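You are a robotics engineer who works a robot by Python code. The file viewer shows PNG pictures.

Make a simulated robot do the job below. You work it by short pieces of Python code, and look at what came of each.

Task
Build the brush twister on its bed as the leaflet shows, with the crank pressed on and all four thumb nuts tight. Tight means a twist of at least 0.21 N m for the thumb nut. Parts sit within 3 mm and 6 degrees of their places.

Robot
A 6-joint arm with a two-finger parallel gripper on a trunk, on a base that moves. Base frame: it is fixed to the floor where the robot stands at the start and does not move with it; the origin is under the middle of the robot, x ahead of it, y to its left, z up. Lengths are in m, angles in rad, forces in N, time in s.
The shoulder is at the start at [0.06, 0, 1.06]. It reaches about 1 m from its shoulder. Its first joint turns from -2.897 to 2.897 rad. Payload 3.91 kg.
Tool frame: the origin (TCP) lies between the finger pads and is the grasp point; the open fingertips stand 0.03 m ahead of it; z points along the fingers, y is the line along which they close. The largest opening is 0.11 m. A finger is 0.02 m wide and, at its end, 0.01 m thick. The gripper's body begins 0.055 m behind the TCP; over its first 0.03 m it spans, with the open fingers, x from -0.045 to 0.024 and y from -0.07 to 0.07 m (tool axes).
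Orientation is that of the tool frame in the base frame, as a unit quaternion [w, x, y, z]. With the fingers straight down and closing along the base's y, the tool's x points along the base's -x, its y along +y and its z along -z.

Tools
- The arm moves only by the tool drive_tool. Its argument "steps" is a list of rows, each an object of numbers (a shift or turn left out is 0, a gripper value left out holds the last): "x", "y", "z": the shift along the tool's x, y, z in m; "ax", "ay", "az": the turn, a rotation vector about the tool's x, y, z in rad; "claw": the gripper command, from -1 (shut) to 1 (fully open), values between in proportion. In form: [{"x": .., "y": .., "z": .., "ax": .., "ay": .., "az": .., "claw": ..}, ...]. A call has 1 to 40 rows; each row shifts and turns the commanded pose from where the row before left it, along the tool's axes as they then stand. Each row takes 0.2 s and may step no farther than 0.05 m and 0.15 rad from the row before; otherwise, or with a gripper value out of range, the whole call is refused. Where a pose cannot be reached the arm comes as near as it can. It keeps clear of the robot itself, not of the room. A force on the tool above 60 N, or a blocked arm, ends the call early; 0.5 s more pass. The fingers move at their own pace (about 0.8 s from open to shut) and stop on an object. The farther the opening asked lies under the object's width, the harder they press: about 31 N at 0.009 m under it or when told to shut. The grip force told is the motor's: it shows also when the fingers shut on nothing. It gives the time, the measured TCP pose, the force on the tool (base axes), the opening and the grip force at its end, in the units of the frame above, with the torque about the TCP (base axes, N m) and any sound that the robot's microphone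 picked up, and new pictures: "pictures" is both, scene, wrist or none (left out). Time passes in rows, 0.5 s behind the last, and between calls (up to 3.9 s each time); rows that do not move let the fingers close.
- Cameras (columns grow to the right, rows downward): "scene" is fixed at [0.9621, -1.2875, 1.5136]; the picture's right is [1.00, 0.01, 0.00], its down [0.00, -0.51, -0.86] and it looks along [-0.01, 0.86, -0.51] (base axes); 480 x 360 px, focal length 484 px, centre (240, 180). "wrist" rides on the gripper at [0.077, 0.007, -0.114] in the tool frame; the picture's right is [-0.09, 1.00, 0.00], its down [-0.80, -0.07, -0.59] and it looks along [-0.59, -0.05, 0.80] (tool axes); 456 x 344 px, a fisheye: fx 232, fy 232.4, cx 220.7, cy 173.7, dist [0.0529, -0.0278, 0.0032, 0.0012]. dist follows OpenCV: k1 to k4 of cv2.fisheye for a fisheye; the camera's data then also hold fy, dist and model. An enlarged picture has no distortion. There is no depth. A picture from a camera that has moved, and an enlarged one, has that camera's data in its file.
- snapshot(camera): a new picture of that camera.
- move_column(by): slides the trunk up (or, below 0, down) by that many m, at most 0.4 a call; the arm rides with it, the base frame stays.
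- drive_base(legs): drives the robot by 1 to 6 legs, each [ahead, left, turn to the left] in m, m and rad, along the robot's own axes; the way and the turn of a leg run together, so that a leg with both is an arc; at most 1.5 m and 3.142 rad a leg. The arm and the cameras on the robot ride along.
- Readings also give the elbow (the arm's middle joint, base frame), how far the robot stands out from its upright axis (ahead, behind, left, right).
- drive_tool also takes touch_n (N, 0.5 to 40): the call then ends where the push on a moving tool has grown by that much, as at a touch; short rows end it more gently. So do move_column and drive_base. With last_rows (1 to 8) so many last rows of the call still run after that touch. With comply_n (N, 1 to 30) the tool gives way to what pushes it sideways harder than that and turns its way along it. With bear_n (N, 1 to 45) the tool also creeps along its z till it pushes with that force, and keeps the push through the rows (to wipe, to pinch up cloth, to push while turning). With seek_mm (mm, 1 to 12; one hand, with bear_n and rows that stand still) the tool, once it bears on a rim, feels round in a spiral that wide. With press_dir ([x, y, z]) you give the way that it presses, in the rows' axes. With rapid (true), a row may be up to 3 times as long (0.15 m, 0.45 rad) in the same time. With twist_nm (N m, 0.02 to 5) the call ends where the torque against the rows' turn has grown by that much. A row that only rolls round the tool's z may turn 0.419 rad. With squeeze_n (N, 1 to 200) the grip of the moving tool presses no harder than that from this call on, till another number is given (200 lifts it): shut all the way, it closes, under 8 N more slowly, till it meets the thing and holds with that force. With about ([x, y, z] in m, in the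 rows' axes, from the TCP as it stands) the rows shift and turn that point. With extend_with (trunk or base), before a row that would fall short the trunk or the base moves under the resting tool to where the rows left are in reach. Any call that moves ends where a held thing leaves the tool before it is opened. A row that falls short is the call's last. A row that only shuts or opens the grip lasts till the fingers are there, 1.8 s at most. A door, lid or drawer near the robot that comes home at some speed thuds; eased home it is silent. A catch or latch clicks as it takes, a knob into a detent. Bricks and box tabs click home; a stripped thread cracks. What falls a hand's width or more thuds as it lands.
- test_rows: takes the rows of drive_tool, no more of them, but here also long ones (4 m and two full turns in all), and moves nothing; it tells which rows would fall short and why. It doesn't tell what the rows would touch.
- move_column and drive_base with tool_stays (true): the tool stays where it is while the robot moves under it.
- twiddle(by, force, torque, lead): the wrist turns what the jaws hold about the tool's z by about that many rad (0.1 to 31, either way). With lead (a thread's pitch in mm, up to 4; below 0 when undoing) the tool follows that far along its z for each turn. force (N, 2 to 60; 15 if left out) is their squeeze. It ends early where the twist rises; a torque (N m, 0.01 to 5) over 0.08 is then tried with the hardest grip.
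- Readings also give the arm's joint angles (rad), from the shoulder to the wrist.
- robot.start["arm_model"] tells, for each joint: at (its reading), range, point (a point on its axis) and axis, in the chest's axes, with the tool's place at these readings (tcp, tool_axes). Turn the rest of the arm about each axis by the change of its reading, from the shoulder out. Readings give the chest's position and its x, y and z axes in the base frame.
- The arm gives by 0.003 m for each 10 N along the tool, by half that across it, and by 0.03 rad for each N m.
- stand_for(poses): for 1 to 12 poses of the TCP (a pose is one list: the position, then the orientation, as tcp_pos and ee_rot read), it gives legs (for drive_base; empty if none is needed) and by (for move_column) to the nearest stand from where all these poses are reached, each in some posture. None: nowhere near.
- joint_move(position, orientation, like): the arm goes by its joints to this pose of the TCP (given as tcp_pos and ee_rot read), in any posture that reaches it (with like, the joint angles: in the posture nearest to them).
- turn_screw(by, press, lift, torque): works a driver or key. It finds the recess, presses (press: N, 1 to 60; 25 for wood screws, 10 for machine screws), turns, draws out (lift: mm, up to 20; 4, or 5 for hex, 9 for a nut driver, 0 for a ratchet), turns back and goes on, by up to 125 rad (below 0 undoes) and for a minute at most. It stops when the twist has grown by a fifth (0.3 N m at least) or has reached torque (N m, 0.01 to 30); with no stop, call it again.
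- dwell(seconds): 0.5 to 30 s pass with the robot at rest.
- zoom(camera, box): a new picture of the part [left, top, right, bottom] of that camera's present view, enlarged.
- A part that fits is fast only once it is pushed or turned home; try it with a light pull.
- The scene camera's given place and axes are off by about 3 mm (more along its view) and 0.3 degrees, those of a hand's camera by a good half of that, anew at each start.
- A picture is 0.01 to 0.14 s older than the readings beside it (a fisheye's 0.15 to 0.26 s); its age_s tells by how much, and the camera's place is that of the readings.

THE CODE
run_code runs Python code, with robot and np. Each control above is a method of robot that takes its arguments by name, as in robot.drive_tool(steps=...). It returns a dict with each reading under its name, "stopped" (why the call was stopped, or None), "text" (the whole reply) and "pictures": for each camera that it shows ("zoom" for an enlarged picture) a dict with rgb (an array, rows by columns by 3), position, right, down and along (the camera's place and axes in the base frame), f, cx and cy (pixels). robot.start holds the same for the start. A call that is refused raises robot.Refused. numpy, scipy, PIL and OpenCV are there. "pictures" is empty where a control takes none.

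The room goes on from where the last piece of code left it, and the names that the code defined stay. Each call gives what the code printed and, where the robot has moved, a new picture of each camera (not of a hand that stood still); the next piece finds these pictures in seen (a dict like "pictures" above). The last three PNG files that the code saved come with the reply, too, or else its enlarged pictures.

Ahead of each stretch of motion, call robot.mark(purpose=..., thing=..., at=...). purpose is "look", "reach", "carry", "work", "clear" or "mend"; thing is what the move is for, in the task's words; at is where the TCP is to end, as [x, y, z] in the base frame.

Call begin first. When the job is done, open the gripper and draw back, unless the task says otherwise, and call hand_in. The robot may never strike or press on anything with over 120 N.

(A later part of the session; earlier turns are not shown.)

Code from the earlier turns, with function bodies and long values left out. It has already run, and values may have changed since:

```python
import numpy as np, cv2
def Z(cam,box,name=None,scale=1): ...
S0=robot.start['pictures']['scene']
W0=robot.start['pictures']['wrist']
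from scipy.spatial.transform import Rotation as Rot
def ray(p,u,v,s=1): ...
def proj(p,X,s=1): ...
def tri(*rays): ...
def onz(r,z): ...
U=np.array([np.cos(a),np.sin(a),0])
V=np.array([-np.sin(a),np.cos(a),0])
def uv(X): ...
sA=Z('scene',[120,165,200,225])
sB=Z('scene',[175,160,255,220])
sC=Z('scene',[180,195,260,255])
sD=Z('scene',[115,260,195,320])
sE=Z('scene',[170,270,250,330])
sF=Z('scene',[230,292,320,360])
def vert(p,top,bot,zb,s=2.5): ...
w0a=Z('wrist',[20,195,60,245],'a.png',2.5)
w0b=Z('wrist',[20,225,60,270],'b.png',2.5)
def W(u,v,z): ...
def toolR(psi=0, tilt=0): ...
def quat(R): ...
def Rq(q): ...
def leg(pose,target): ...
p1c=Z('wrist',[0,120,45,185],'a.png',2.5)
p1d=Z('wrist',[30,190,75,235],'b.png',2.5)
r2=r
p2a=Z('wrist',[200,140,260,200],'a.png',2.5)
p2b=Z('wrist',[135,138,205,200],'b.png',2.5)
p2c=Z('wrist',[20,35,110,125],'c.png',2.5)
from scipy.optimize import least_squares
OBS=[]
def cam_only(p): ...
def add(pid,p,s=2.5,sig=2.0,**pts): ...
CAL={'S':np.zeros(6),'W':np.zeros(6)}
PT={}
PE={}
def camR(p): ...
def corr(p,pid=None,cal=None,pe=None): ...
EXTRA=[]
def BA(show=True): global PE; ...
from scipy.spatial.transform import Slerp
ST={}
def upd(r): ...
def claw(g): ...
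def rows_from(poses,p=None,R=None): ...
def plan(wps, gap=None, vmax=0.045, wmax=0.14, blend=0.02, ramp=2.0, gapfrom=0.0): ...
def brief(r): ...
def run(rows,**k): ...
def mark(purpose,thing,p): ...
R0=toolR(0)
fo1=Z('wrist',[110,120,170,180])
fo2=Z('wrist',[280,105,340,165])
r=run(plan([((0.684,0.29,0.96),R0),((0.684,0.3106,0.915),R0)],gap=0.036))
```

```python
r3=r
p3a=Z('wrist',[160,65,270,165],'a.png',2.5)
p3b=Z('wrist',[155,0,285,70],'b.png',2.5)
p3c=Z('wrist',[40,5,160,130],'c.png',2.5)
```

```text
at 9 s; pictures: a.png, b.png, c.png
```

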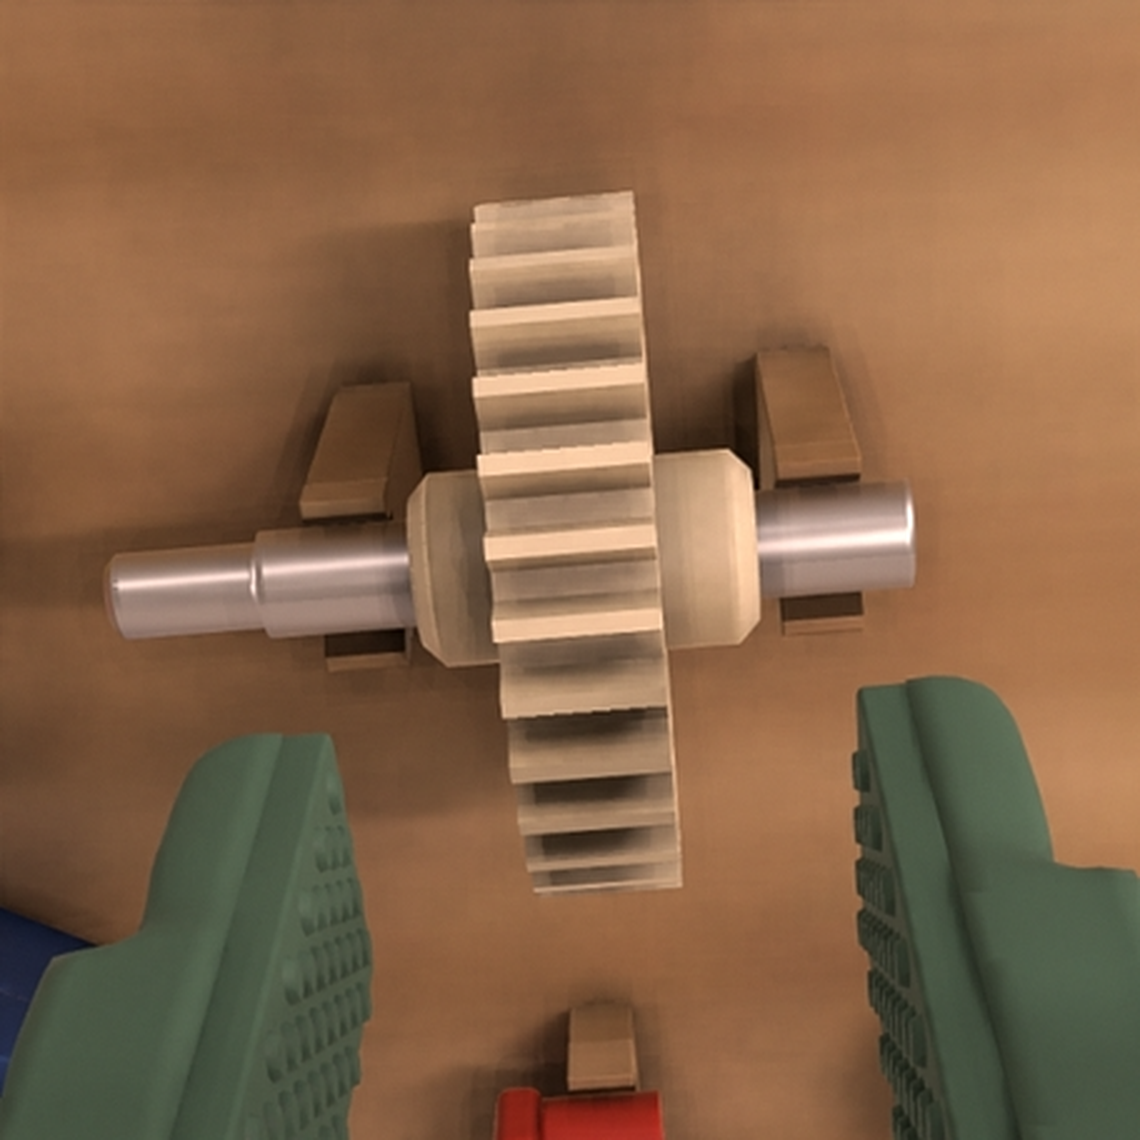

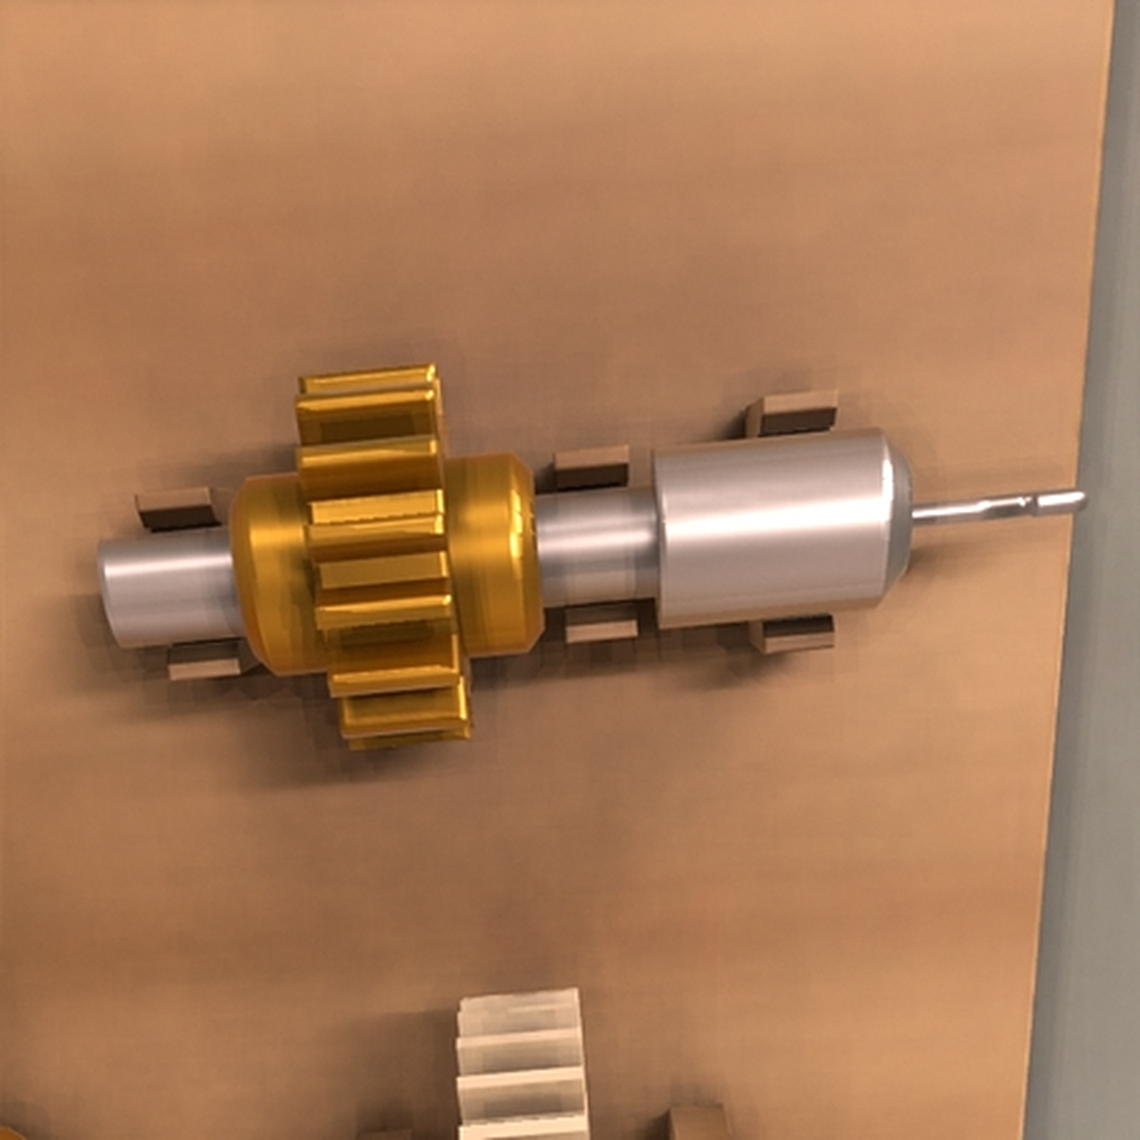

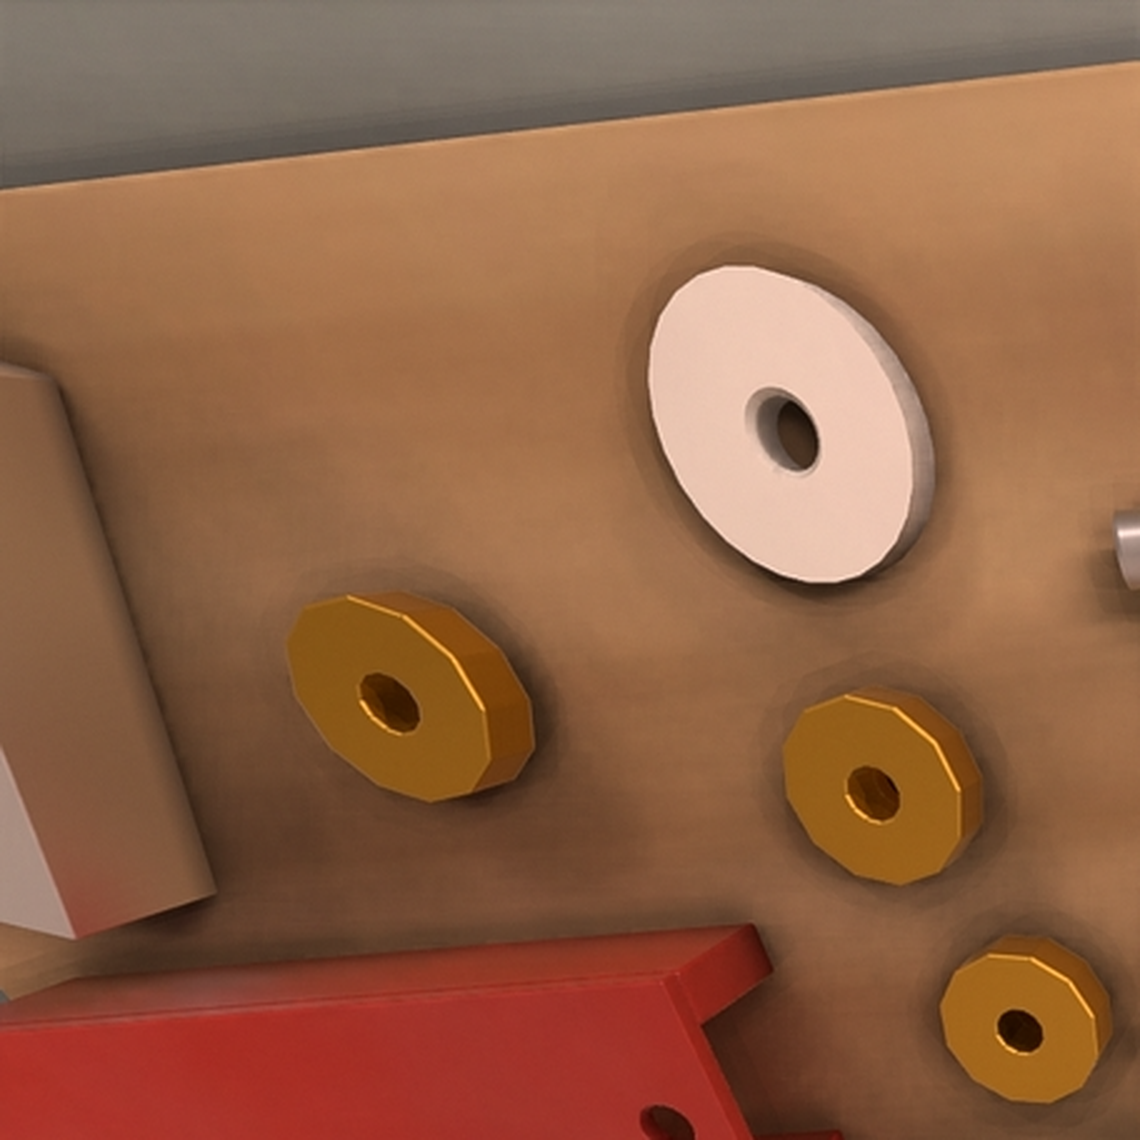

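```python
p3d=Z('wrist',[0,95,120,210],'a.png',2.5)
p3e=Z('wrist',[0,35,50,115],'b.png',2.5)
p3f=Z('wrist',[165,115,265,205],'c.png',2.5)
```

```text
at 9 s; pictures: a.png, b.png, c.png
```

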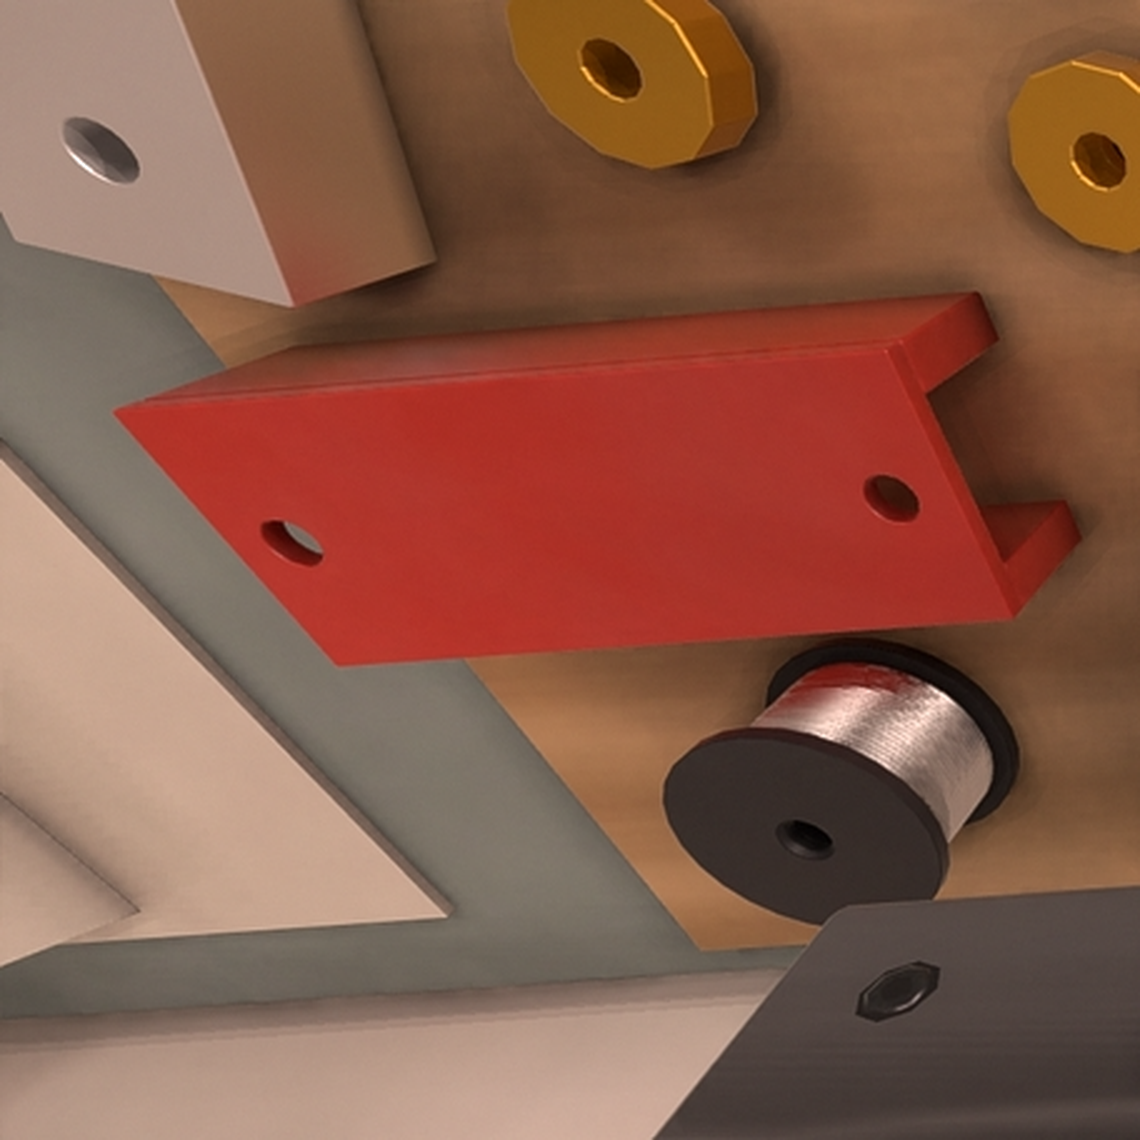

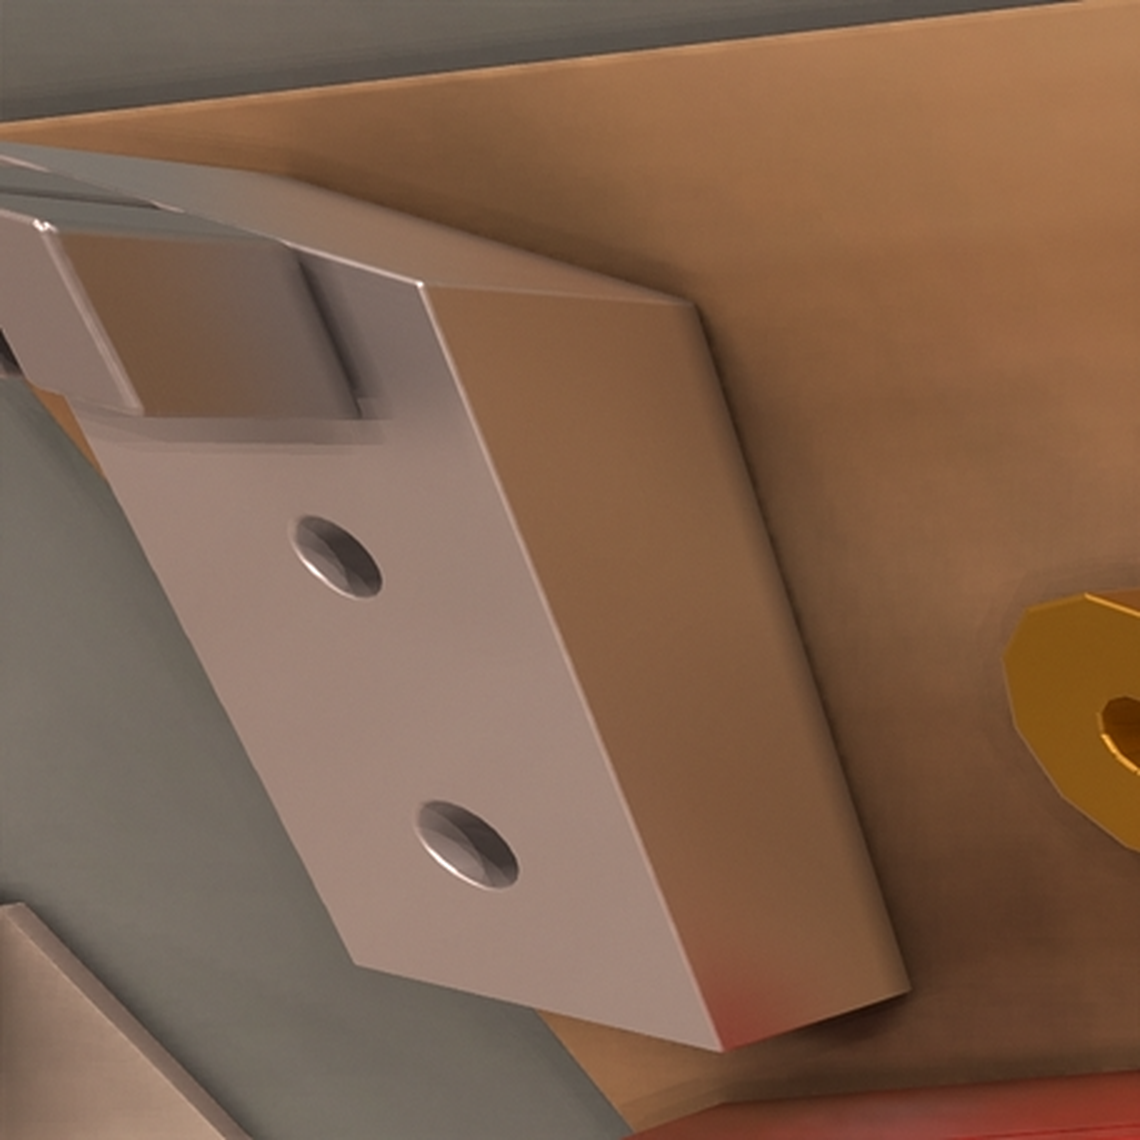

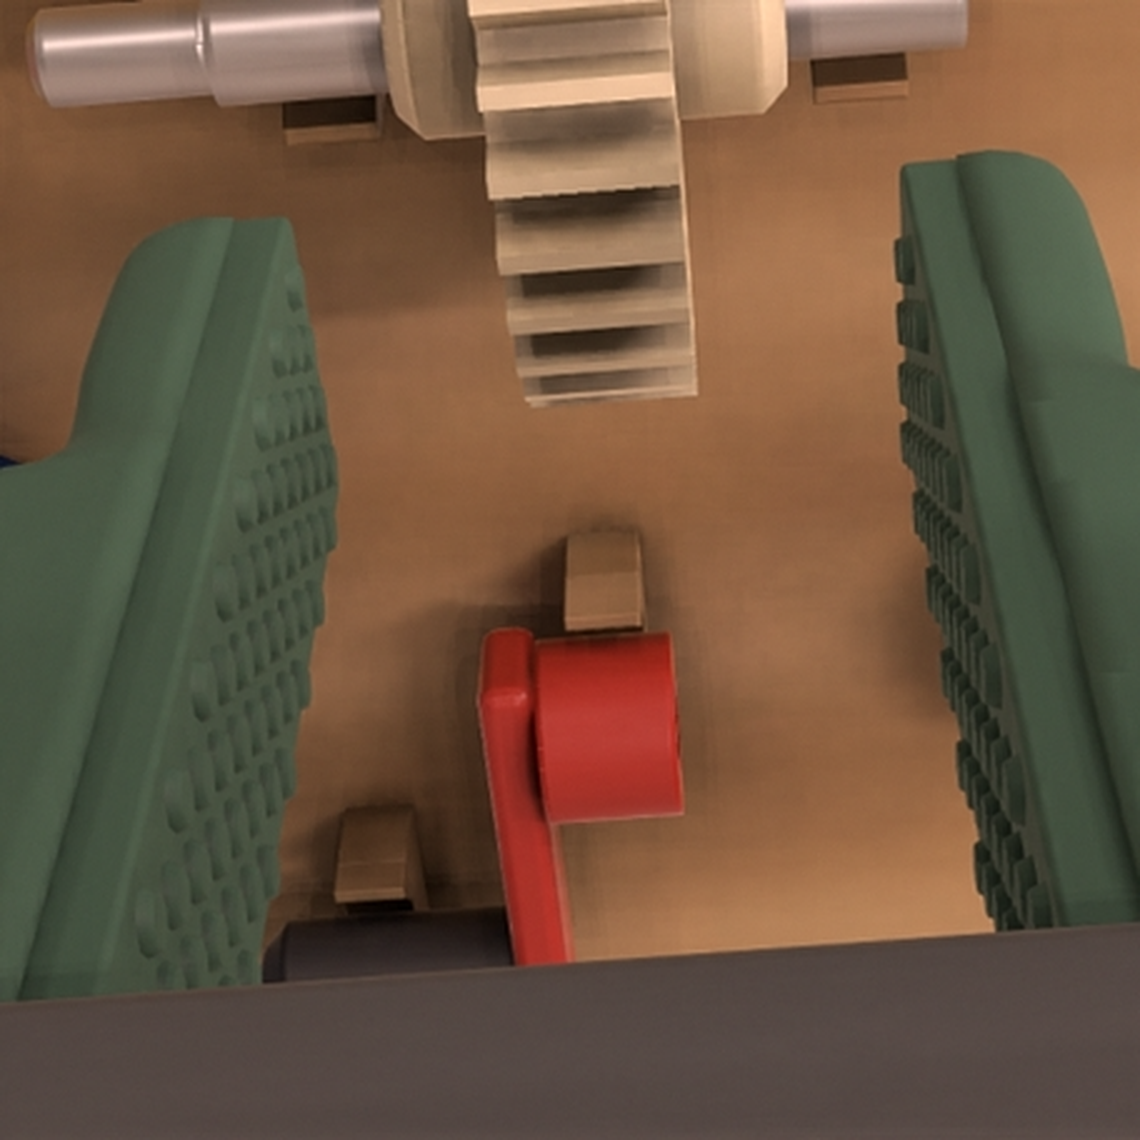

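```python
MOUNT=[]
def addmount(r,p):
    R=Rq(r['ee_rot']);MOUNT.append((R.T@(p['position']-np.array(r['tcp_pos'])),R.T@camR(p)))
addmount(robot.start,W0);addmount(r2,p2a);addmount(r3,p3a)
def mount(): return np.mean([m[0] for m in MOUNT],0),Rot.from_matrix(np.array([m[1] for m in MOUNT])).mean().as_matrix()
print([m[0] for m in MOUNT],mount()[1].T)
def intool(p,cal=True,d=None):
    t,R=mount();d=CAL['W'] if d is None else d
    if cal: t=t+R@d[:3];R=R@Rot.from_rotvec(d[3:]).as_matrix()
    q=dict(p);q.update(position=t,right=R[:,0],down=R[:,1],along=R[:,2]);return q
FO=[(cam_only(fo1),234,124,1,-1,.1099),(cam_only(fo1),285,280,-1,-1,.1099),(cam_only(fo2),124,146,1,1,.1099),(cam_only(fo2),104,304,-1,1,.1099),
    (cam_only(p3a),330/2.5,736/2.5,1,-1,.0359),(cam_only(p3a),859/2.5,688/2.5,1,1,.0359)]
for p,u,v,sx,sy,g in FO:
    X=onz(ray(intool(p),u,v),0.03);print(sx,sy,g,X,X[1]*sy-g/2)
add('w3',p3c,washer=(783,431),nut4=(389,703),nut3=(872,795),nut2=(1020,1031),blk1=(74,939),cov1b=(751,923))
add('w3',p3d,covh1=(891,498),covh2=(292,543),cov1=(887,349),cov2=(113,412),cov3=(335,666),cov4=(1012,619),cov1b=(977,292),spool=(804,838),blkH=(101,150),blk1=(291,307),blk2=(15,239),nut4=(610,68),nut3=(1099,160))
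add('w3',p3e,blkH=(467,845),blkh=(336,556),blk1=(722,1052),blk2=(355,964),blk4=(421,284))
add('w3',p3a,sig=3,gearend=(112,597),gearend2=(912,534))
add('w2',p2a,sig=3,gearend2=(755,876))
add('w3',p3b,sig=3,pinend=(108,593))
BA()
for p,u,v,sx,sy,g in FO:
    X=onz(ray(intool(p),u,v),0.03);print(sx,sy,g,X,X[1]*sy-g/2)
```

```text
[array([ 0.0763,  0.0079, -0.1135]), array([ 0.0753,  0.0065, -0.1132]), array([ 0.0759,  0.0069, -0.1124])] [[-0.0878  0.9961 -0.0002]
 [-0.8003 -0.0706 -0.5954]
 [-0.5931 -0.0521  0.8034]]
1 -1 0.1099 [ 0.0104 -0.0547  0.03  ] -0.00025934930932106776
-1 -1 0.1099 [-0.0085 -0.0549  0.03  ] -3.493942869802619e-05
1 1 0.1099 [0.0104 0.0557 0.03  ] 0.0007193876552859385
-1 1 0.1099 [-0.0083  0.0556  0.03  ] 0.0006314179693671235
1 -1 0.0359 [ 0.0103 -0.0181  0.03  ] 0.0001431858022183513
1 1 0.0359 [0.0105 0.019  0.03  ] 0.0010802571911717879
rms 0.36 S [-5.8645 -1.0726  2.5126 -0.2579 -2.0175  2.2715] 
W [1.5286 0.4123 1.8301 2.1066 1.0114 5.6172] +- [1.1334 1.4792 2.355  1.2943 1.3273 2.0098]
outl []
nut2 [0.7647 0.3127 0.8046] [1.2 1.5 2.5]
nut3 [0.7769 0.2696 0.8047] [1.2 1.4 2.5]
washer [0.7749 0.2205 0.7966] [1.2 1.4 2.4]
nut4 [0.8502 0.2494 0.8048] [1.2 1.4 2.4]
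gearend [0.7298 0.313  0.823 ] [1.2 1.5 2.6]
pinend [0.7248 0.2393 0.8086] [1.2 1.5 2.5]
spool [0.8822 0.3929 0.8268] [1.3 1.5 2.5]
covh1 [0.8289 0.3193 0.8216] [1.2 1.4 2.5]
covh2 [0.9444 0.3178 0.8215] [1.3 1.5 2.4]
cov4 [0.8175 0.3461 0.8212] [1.3 1.5 2.5]
cov1 [0.8168 0.2931 0.8206] [1.2 1.4 2.5]
bl4b [0.774  0.3583 0.7873] [1.3 1.5 2.6]
blkH [0.9278 0.2526 0.8165] [1.3 1.5 2.4]
blkh [0.9171 0.2246 0.8165] [1.3 1.5 2.4]
blk1 [0.9167 0.2781 0.8164] [1.3 1.4 2.4]
blk2 [0.9536 0.2639 0.8162] [1.3 1.5 2.4]
blk3 [0.9253 0.19   0.8164] [1.3 1.5 2.3]
blk4 [0.8884 0.2042 0.816 ] [1.2 1.5 2.4]
blk3b [0.9248 0.1903 0.7873] [1.3 1.5 2.4]
cov2 [0.9558 0.2912 0.8212] [1.3 1.5 2.4]
cov3 [0.9569 0.3442 0.8214] [1.3 1.5 2.4]
cov1b [0.8171 0.2928 0.7872] [1.2 1.4 2.5]
studA [ 0.9422 -0.0154  0.8395] [1.4 1.5 2.2]
pin1 [ 0.9718 -0.0154  0.8086] [1.4 1.5 2.2]
pin2 [ 1.0417 -0.0156  0.8086] [1.4 1.6 2.3]
bedFL [ 0.9181 -0.0593  0.7942] [1.4 1.6 2.2]
bedBL [0.9182 0.0891 0.7935] [1.3 1.5 2.3]
studS [1.0568 0.0511 0.8596] [1.4 1.5 2.3]
pin3 [ 1.0915 -0.0158  0.8086] [1.5 1.6 2.3]
studN [ 1.2259 -0.0449  0.8918] [1.6 1.9 2.4]
wiBL [1.1999 0.0822 0.8418] [1.5 1.7 2.3]
wiBR [1.2093 0.0825 0.8415] [1.6 1.7 2.4]
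wiFL [ 1.1994 -0.057   0.842 ] [1.6 1.8 2.4]
gearend2 [0.6532 0.3143 0.8218] [1.2 1.6 2.8]
{'w0': [0.2, 0.1, 0.3, -0.2, -0.5, 0.2], 'w1': [-0.0, -0.6, -0.3, -0.2, 0.1, -2.3], 'w2': [-0.1, -0.2, -0.2, -0.4, 0.6, 0.3], 'w3': [0.0, 0.7, 0.1, 0.3, 0.0, 0.6]}
1 -1 0.1099 [ 0.0099 -0.054   0.03  ] -0.0009658521607638915
-1 -1 0.1099 [-0.0088 -0.0542  0.03  ] -0.0007437457791877738
1 1 0.1099 [0.0097 0.0553 0.03  ] 0.0003086488045280361
-1 1 0.1099 [-0.0088  0.0551  0.03  ] 0.0001874088080892483
1 -1 0.0359 [ 0.0097 -0.0178  0.03  ] -0.0001748829137209612
1 1 0.0359 [0.0099 0.019  0.03  ] 0.001022683747184578
at 9 s; pictures: none, as the robot has not moved
```

```python
def fing(D,x):
    Xs=np.array([onz(ray(intool(p,d=x[6:12]),u,v),0.03) for p,u,v,sx,sy,g in FO])
    sx=np.array([f[3] for f in FO]);sy=np.array([f[4] for f in FO]);g=np.array([f[5] for f in FO])
    e=Xs[:,1]*sy-g/2;w=Xs[:,0]*sx
    return np.r_[(e-e.mean())/0.00025,(w-(w[sx>0].mean()+w[sx<0].mean())/2)/0.0005]
def level(D,x):
    out=[]
    for grp in (['pin1','pin2','pin3'],['nut2','nut3','nut4'],['covh1','covh2'],['blkH','blkh'],['bedFL','bedBL'],['gearend','gearend2']):
        z=np.array([D[n][2] for n in grp if n in D]);out+=list((z-z.mean())/0.0002)
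    return np.array(out)
EXTRA[:]=[fing,level]
BA()
for p,u,v,sx,sy,g in FO:
    X=onz(ray(intool(p),u,v),0.03);print(sx,sy,g,X,X[1]*sy-g/2)
def axisline(p,pid,a,b,z,s=2.5):
    c=corr(p,pid);A=uv(onz(ray(c,*a,s),z));B=uv(onz(ray(c,*b,s),z));return (A+B)/2,np.linalg.norm(A-B)
zg=PT['gearend'][2];zp=PT['pinend'][2]
print('gear: tip',axisline(p3a,'w3',(113,554),(124,638),zg),'step',axisline(p3a,'w3',(257,533),(272,637),zg),'hubL',axisline(p3a,'w3',(427,474),(447,666),zg),'hubR',axisline(p3a,'w3',(729,449),(741,643),zg),'end',axisline(p3a,'w3',(908,480),(914,585),zg))
print('hub faces',uv(onz(ray(corr(p3a,'w3'),409,572,2.5),zg+.003)),uv(onz(ray(corr(p3a,'w3'),758,545,2.5),zg+.003)))
print('tooth',axisline(p3a,'w3',(493,634),(662,620),zg+0.033),'rim',axisline(p3a,'w3',(553,198),(608,889),zg))
print('pinion: end',axisline(p3b,'w3',(104,541),(122,646),zp),'hubL',axisline(p3b,'w3',(247,477),(274,674),zp),'hubR',axisline(p3b,'w3',(515,453),(528,652),zp),'chuck',axisline(p3b,'w3',(654,451),(660,629),zp),axisline(p3b,'w3',(884,428),(878,606),zp))
print('tooth',axisline(p3b,'w3',(316,572),(447,563),zp+0.016),'rim',axisline(p3b,'w3',(368,370),(410,745),zp))
```

```text
rms 0.37 S [-5.5084 -1.1984  0.4716  1.1907 -2.4235  1.764 ] 
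W [ 0.9184  1.1675 -0.6896  1.2826  1.6897  5.7605] +- [0.2426 0.2813 0.8867 1.1677 1.1867 1.6356]
outl []
nut2 [0.7649 0.312  0.8073] [0.7 0.8 1.2]
nut3 [0.7772 0.269  0.8073] [0.6 0.7 1.1]
washer [0.7752 0.2199 0.7991] [0.6 0.7 1.2]
nut4 [0.8505 0.2488 0.8073] [0.7 0.7 1.1]
gearend [0.7301 0.3124 0.8256] [0.7 0.8 1.2]
pinend [0.7251 0.2386 0.8112] [0.6 0.7 1.2]
spool [0.8824 0.3923 0.8295] [0.9 0.9 1.2]
covh1 [0.8292 0.3187 0.8241] [0.7 0.8 1.1]
covh2 [0.9447 0.3173 0.8241] [0.9 0.9 1.1]
cov4 [0.8177 0.3455 0.8239] [0.8 0.8 1.2]
cov1 [0.8171 0.2924 0.8232] [0.7 0.8 1.1]
bl4b [0.7742 0.3577 0.79  ] [0.8 1.  1.3]
blkH [0.9281 0.252  0.819 ] [0.8 0.8 1.1]
blkh [0.9175 0.2241 0.819 ] [0.8 0.8 1.1]
blk1 [0.917  0.2776 0.8189] [0.8 0.8 1.1]
blk2 [0.9539 0.2634 0.8187] [0.9 0.8 1.1]
blk3 [0.9256 0.1894 0.8188] [0.8 0.8 1.1]
blk4 [0.8888 0.2036 0.8185] [0.7 0.8 1.1]
blk3b [0.9252 0.1898 0.7896] [0.8 0.8 1.2]
cov2 [0.9561 0.2906 0.8237] [0.9 0.9 1.2]
cov3 [0.9572 0.3436 0.824 ] [0.9 0.9 1.2]
cov1b [0.8174 0.2923 0.7898] [0.7 0.8 1.2]
studA [ 0.9427 -0.016   0.8416] [0.9 0.8 1.1]
pin1 [ 0.9723 -0.016   0.8107] [0.9 0.8 1.2]
pin2 [ 1.0422 -0.0161  0.8107] [1.  0.9 1.2]
bedFL [ 0.9185 -0.0599  0.7961] [0.9 0.8 1.1]
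bedBL [0.9185 0.0886 0.7959] [0.8 0.8 1.1]
studS [1.0573 0.0506 0.8618] [1.  0.9 1.1]
pin3 [ 1.092  -0.0163  0.8107] [1.1 1.  1.2]
studN [ 1.2266 -0.0455  0.8939] [1.3 1.2 1.3]
wiBL [1.2003 0.0818 0.8439] [1.2 1.1 1.3]
wiBR [1.2098 0.082  0.8437] [1.2 1.1 1.3]
wiFL [ 1.2    -0.0576  0.8441] [1.3 1.1 1.3]
gearend2 [0.6535 0.3131 0.8255] [0.6 0.9 1.2]
{'w0': [0.3, 0.1, 0.2, -0.1, -0.5, 0.2], 'w1': [-0.0, -0.6, -0.3, -0.1, 0.1, -2.7], 'w2': [-0.1, -0.2, -0.2, -0.4, 0.6, 0.2], 'w3': [-0.0, 0.8, 0.3, 0.3, -0.1, 0.7]}
1 -1 0.1099 [ 0.0096 -0.0555  0.03  ] 0.0005656082985481051
-1 -1 0.1099 [-0.0095 -0.0557  0.03  ] 0.000793508450849266
1 1 0.1099 [0.0094 0.0557 0.03  ] 0.0007204176175555008
-1 1 0.1099 [-0.0095  0.0556  0.03  ] 0.000607795236208443
1 -1 0.0359 [ 0.0094 -0.0187  0.03  ] 0.0007230218470026598
1 1 0.0359 [0.0095 0.0187 0.03  ] 0.0007783898255731142
gear: tip (array([0.7296, 0.3125, 0.8256]), np.float64(0.008406938738359798)) step (array([0.7155, 0.3127, 0.8256]), np.float64(0.010361842834048887)) hubL (array([0.6988, 0.3129, 0.8256]), np.float64(0.01900162629661855)) hubR (array([0.6703, 0.3131, 0.8256]), np.float64(0.019024256578301393)) end (array([0.6536, 0.3131, 0.8256]), np.float64(0.01027203151110401))
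hub faces [0.7011 0.3115 0.8286] [0.6682 0.3118 0.8286]
tooth (array([0.6843, 0.306 , 0.8586]), np.float64(0.013819322065965225)) rim (array([0.685 , 0.3145, 0.8256]), np.float64(0.06806492785348191))
pinion: end (array([0.7248, 0.2389, 0.8112]), np.float64(0.009522193796936048)) hubL (array([0.7084, 0.2389, 0.8112]), np.float64(0.017708158278607736)) hubR (array([0.6798, 0.2393, 0.8112]), np.float64(0.017674848486269382)) chuck (array([0.665 , 0.2394, 0.8112]), np.float64(0.01571127393037554)) (array([0.6408, 0.2395, 0.8112]), np.float64(0.015514068356466161))
tooth (array([0.6937, 0.2388, 0.8272]), np.float64(0.01330504407691959)) rim (array([0.6942, 0.2392, 0.8112]), np.float64(0.03347884241424027))
at 9 s; pictures: none, as the robot has not moved
```

```python
LOG=[]
def upd(r):
    w=robot.snapshot(camera='wrist')['pictures']['wrist'];ST['w']=w
    addmount(r,w);t,Rm=mount()
    Rc=camR(w)@Rm.T;pc=w['position']-Rc@t
    ST['p']=(np.array(r['tcp_pos'])+pc)/2;ST['R']=Rot.from_matrix(np.array([Rq(r['ee_rot']),Rc])).mean().as_matrix();ST['r']=r
    LOG.append((r,cam_only(w)));ST['dc']=(uv(pc-np.array(r['tcp_pos']))*1e3).round(1),(Rot.from_matrix(Rc@Rq(r['ee_rot']).T).as_rotvec()*1e3).round(1)
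    return r
upd(r3);print(ST['dc'])
Rg=toolR(np.radians(-0.45))
mark('reach','big gear',(0.6846,0.3129,0.8685))
r=run(plan([((0.6846,0.3129,0.895),Rg),((0.6846,0.3129,0.8685),Rg)],vmax=0.02,blend=0.008));print(ST['dc'])
p4a=Z('wrist',[140,75,290,205],'a.png',2)
```

```text
(array([ 0.2, -0. , -0.5]), array([-0.3, -0. , -0.2]))
t 10.6 uvz [0.6865 0.3127 0.8674] psi -0.59 lean(u,v) 0.21 0.15 F [ 0.1  0.3 -0.4] T [-0.01 -0.01 -0.01] gap 0.0359 grip 0.0 stop None ["joints allow a turn about the tool's z of: [2.618, -3.142]"]
(array([0.4, 0.9, 0.4]), array([ 0.9, -0.2,  0.9]))
at 11 s; pictures: scene, wrist, a.png
```

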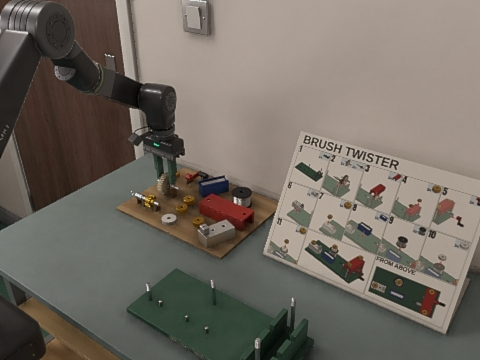

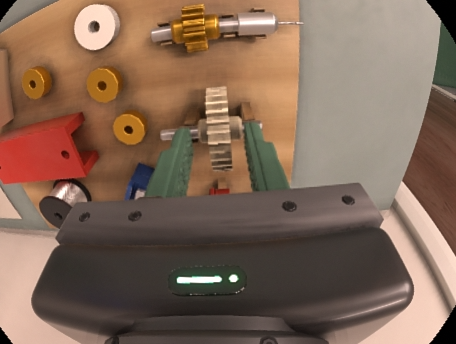

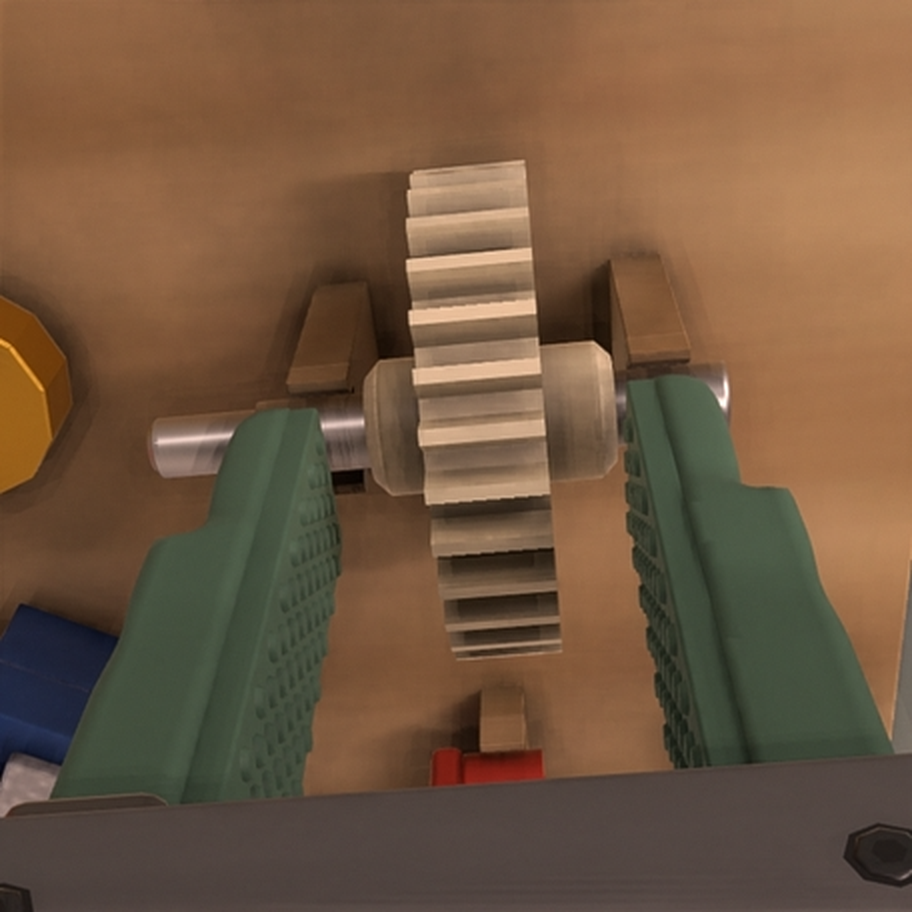

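```python
print(r['joint angles'],r3['joint angles'])
r=run([{'y':0.0015,'claw':claw(0.02)},{'claw':-1}]);print(ST['dc'],r['joint angles'])
p4b=Z('wrist',[140,75,290,205],'a.png',2)
```

```text
[-0.218, 1.093, 0.0, 1.023, -0.005, 1.021, 0.234] [-0.222, 1.018, 0.0, 1.018, 0.005, 1.101, 0.218]
t 11.2 uvz [0.6852 0.314  0.8663] psi -0.59 lean(u,v) 0.21 0.15 F [ 0.1 -1.3  0.8] T [0.03 0.03 0.  ] gap 0.0134 grip 31.0 stop None ["joints allow a turn about the tool's z of: [2.618, -3.142]"]
(array([-0.1, -1.7,  1.1]), array([-0.6,  0.8,  2. ])) [-0.22, 1.093, 0.0, 1.023, -0.005, 1.023, 0.237]
at 11 s; pictures: scene, wrist, a.png
```

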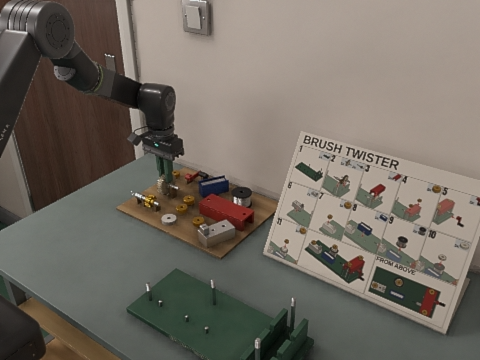

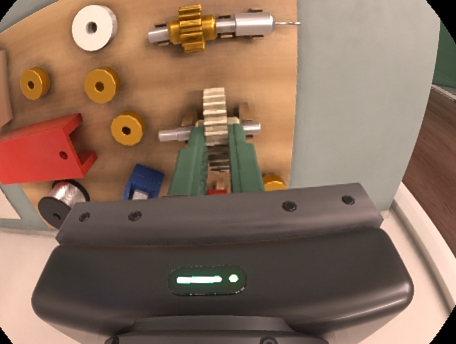

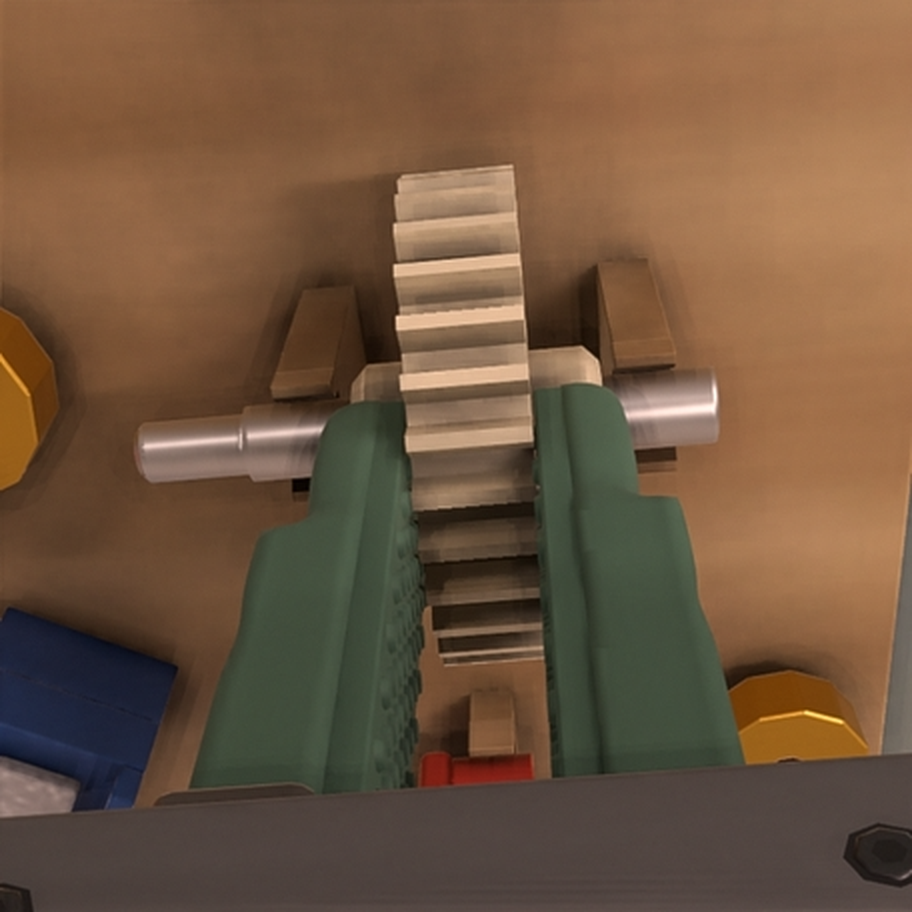

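```python
def tl(p,a,z,s=2.5): return onz(ray(intool(p),*a,s),z)
for a in [(139,424),(148,481),(243,408),(253,476),(711,368),(716,442)]: print(a,tl(p4b,a,0.042,2))
cF=corr(sF)
def onu(r,u):
    o,d=r;return uv(o+d*(u-o@U)/(d@U))
print('studR',uv(onz(ray(cF,852,75,2.5),0.8939)))
for n,q in [('woBL',(984,346)),('woBR',(1045,376))]: print(n,uv(onz(ray(cF,*q,2.5),0.844)))
print('inner rear notch',onu(ray(cF,586,507,2.5),1.2098),onu(ray(cF,545,563,2.5),1.2098),'left face',onu(ray(cF,531,480,2.5),1.2002))
uo=uv(onz(ray(cF,1045,376,2.5),0.844))[0]
print('outer rear notch',onu(ray(cF,865,654,2.5),uo),onu(ray(cF,826,708,2.5),uo),'outer front notch',onu(ray(cF,689,879,2.5),uo))
```

```text
(139, 424) [ 0.0041 -0.0447  0.042 ]
(148, 481) [-0.0043 -0.0457  0.042 ]
(243, 408) [ 0.0051 -0.0306  0.042 ]
(253, 476) [-0.0049 -0.0313  0.042 ]
(711, 368) [0.005  0.0304 0.042 ]
(716, 442) [-0.0057  0.0312  0.042 ]
studR [1.2266 0.0703 0.8939]
woBL [1.2443 0.0815 0.844 ]
woBR [1.2538 0.0816 0.844 ]
inner rear notch [1.2098 0.0333 0.8335] [1.2098 0.0229 0.832 ] left face [1.2002 0.0345 0.8316]
outer rear notch [1.2538 0.0332 0.8338] [1.2538 0.023  0.833 ] outer front notch [ 1.2538 -0.012   0.8342]
at 11 s; pictures: none, as the robot has not moved
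```

```python
CMD={'p':W(0.6843,0.3133,0.8675),'R':Rot.from_rotvec(-V*np.radians(0.2)).as_matrix()@toolR(np.radians(-0.68))}
print(np.degrees(CMD['R'][:,2]@U))
def setcmd(): CMD['p']=ST['p'].copy();CMD['R']=ST['R'].copy()
def rows_from(poses,p=None,R=None):
    p=CMD['p'] if p is None else p;R=CMD['R'] if R is None else R;rows=[]
    for q,Q,c in poses:
        d=R.T@(q-p);w=Rot.from_matrix(R.T@Q).as_rotvec()
        row=dict(zip(['x','y','z','ax','ay','az'],map(float,np.r_[d,w])))
        if c is not None: row['claw']=c
        rows.append(row);p,R=q,Q
    return rows
def plan(wps,gap=None,vmax=0.045,wmax=0.14,blend=0.02,ramp=2.0,gapfrom=0.0,slow=None):
    # wps: (uvz, R or None[, speed per row]); rounded corners, eased ends
    P=[CMD['p']]+[W(*w[0]) for w in wps];Rs=[CMD['R']]
    for w in wps: Rs.append(Rs[-1] if w[1] is None else w[1])
    vs=[w[2] if len(w)>2 else vmax for w in wps]
    L=[max(np.linalg.norm(P[i+1]-P[i])/vs[i],np.linalg.norm(Rot.from_matrix(Rs[i].T@Rs[i+1]).as_rotvec())/wmax,1e-4) for i in range(len(wps))]
    S=np.r_[0,np.cumsum(L)];T=S[-1];sl=Slerp(S,Rot.from_matrix(np.array(Rs)));P=np.array(P)
    n=2
    while True:
        v=np.minimum(1,np.minimum(np.arange(1,n+1),np.arange(n,0,-1))/(ramp+0.5))
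        if v.sum()>=T: break
        n+=1
    ss=np.cumsum(v)/v.sum()*T;out=[]
    for s in ss:
        s=min(s,T);h=min(blend/vmax,s,T-s);q=np.clip(s+np.linspace(-h,h,9),0,T)
        pos=np.array([np.interp(q,S,P[:,k]).mean() for k in range(3)])
        out.append((pos,sl([s]).as_matrix()[0],claw(gap) if gap is not None and s>=gapfrom*T else None))
    return rows_from(out)
def brief(r):
    R=ST['R'];f=-R[:,0];z=R[:,2]
    F=np.array(r['force']);T=np.array(r['wrist_torque'])
    extra=[l for l in r['text'].split('\n') if l.split(':')[0] not in ('t','tcp_pos','ee_rot','force','wrist_torque','finger_gap','gripper_force','joint angles','elbow','trunk travel left (down, up)','robot x, y, heading','stands out','chest position','chest axes',"joints allow a turn about the tool's z of")]
    print('t',r['t'],'uvz',uv(ST['p']),'-cmd',(uv(ST['p']-CMD['p'])*1e3).round(1),'psi %.2f'%np.degrees(np.arctan2(-f@U,f@V)),'lean %.2f %.2f'%(np.degrees(z@U),np.degrees(z@V)),'F',uv(F).round(1),'T',uv(T).round(2),'gap',r['finger_gap'],'grip',r['gripper_force'],'j7',r['joint angles'][-1],'stop',r['stopped'],extra)
def run(rows,**k):
    r=upd(robot.drive_tool(steps=rows,**k))
    for w in rows:
        CMD['p']=CMD['p']+CMD['R']@np.array([w.get(a,0) for a in 'xyz'])
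        CMD['R']=CMD['R']@Rot.from_rotvec([w.get(a,0) for a in ('ax','ay','az')]).as_matrix()
    brief(r)
    if r['stopped'] or 'bear_n' in k or 'comply_n' in k or np.linalg.norm(ST['p']-CMD['p'])>0.006: setcmd();print('  (cmd reset to measured)')
    return r
Rb=toolR(np.radians(-0.1))
rows=plan([((0.6843,0.3133,0.90),None,0.025),((0.72,0.29,0.955),None),((1.19,0.04,0.985),Rb),((1.227,0.0283,0.975),Rb,0.035),((1.227,0.0283,0.927),Rb,0.025)])
print(len(rows),robot.test_rows(steps=rows)['text'])
mark('carry','big gear',(1.227,0.0283,0.927))
r=run(rows)
p5a=Z('wrist',[130,20,310,200],'a.png',2.5)
s5=Z('scene',[230,280,337,360],'b.png',2.5)
```

```text
0.19999959384368773
20 every row is in reach
t 16.4 uvz [1.2284 0.0283 0.9277] -cmd [1.4 0.  0.7] psi -0.06 lean -0.09 0.00 F [-0.3  1.  -1.1] T [ 0.01 -0.03  0.  ] gap 0.0131 grip 31.1 j7 -0.803 stop None []
at 16 s; pictures: scene, wrist, a.png, b.png
```

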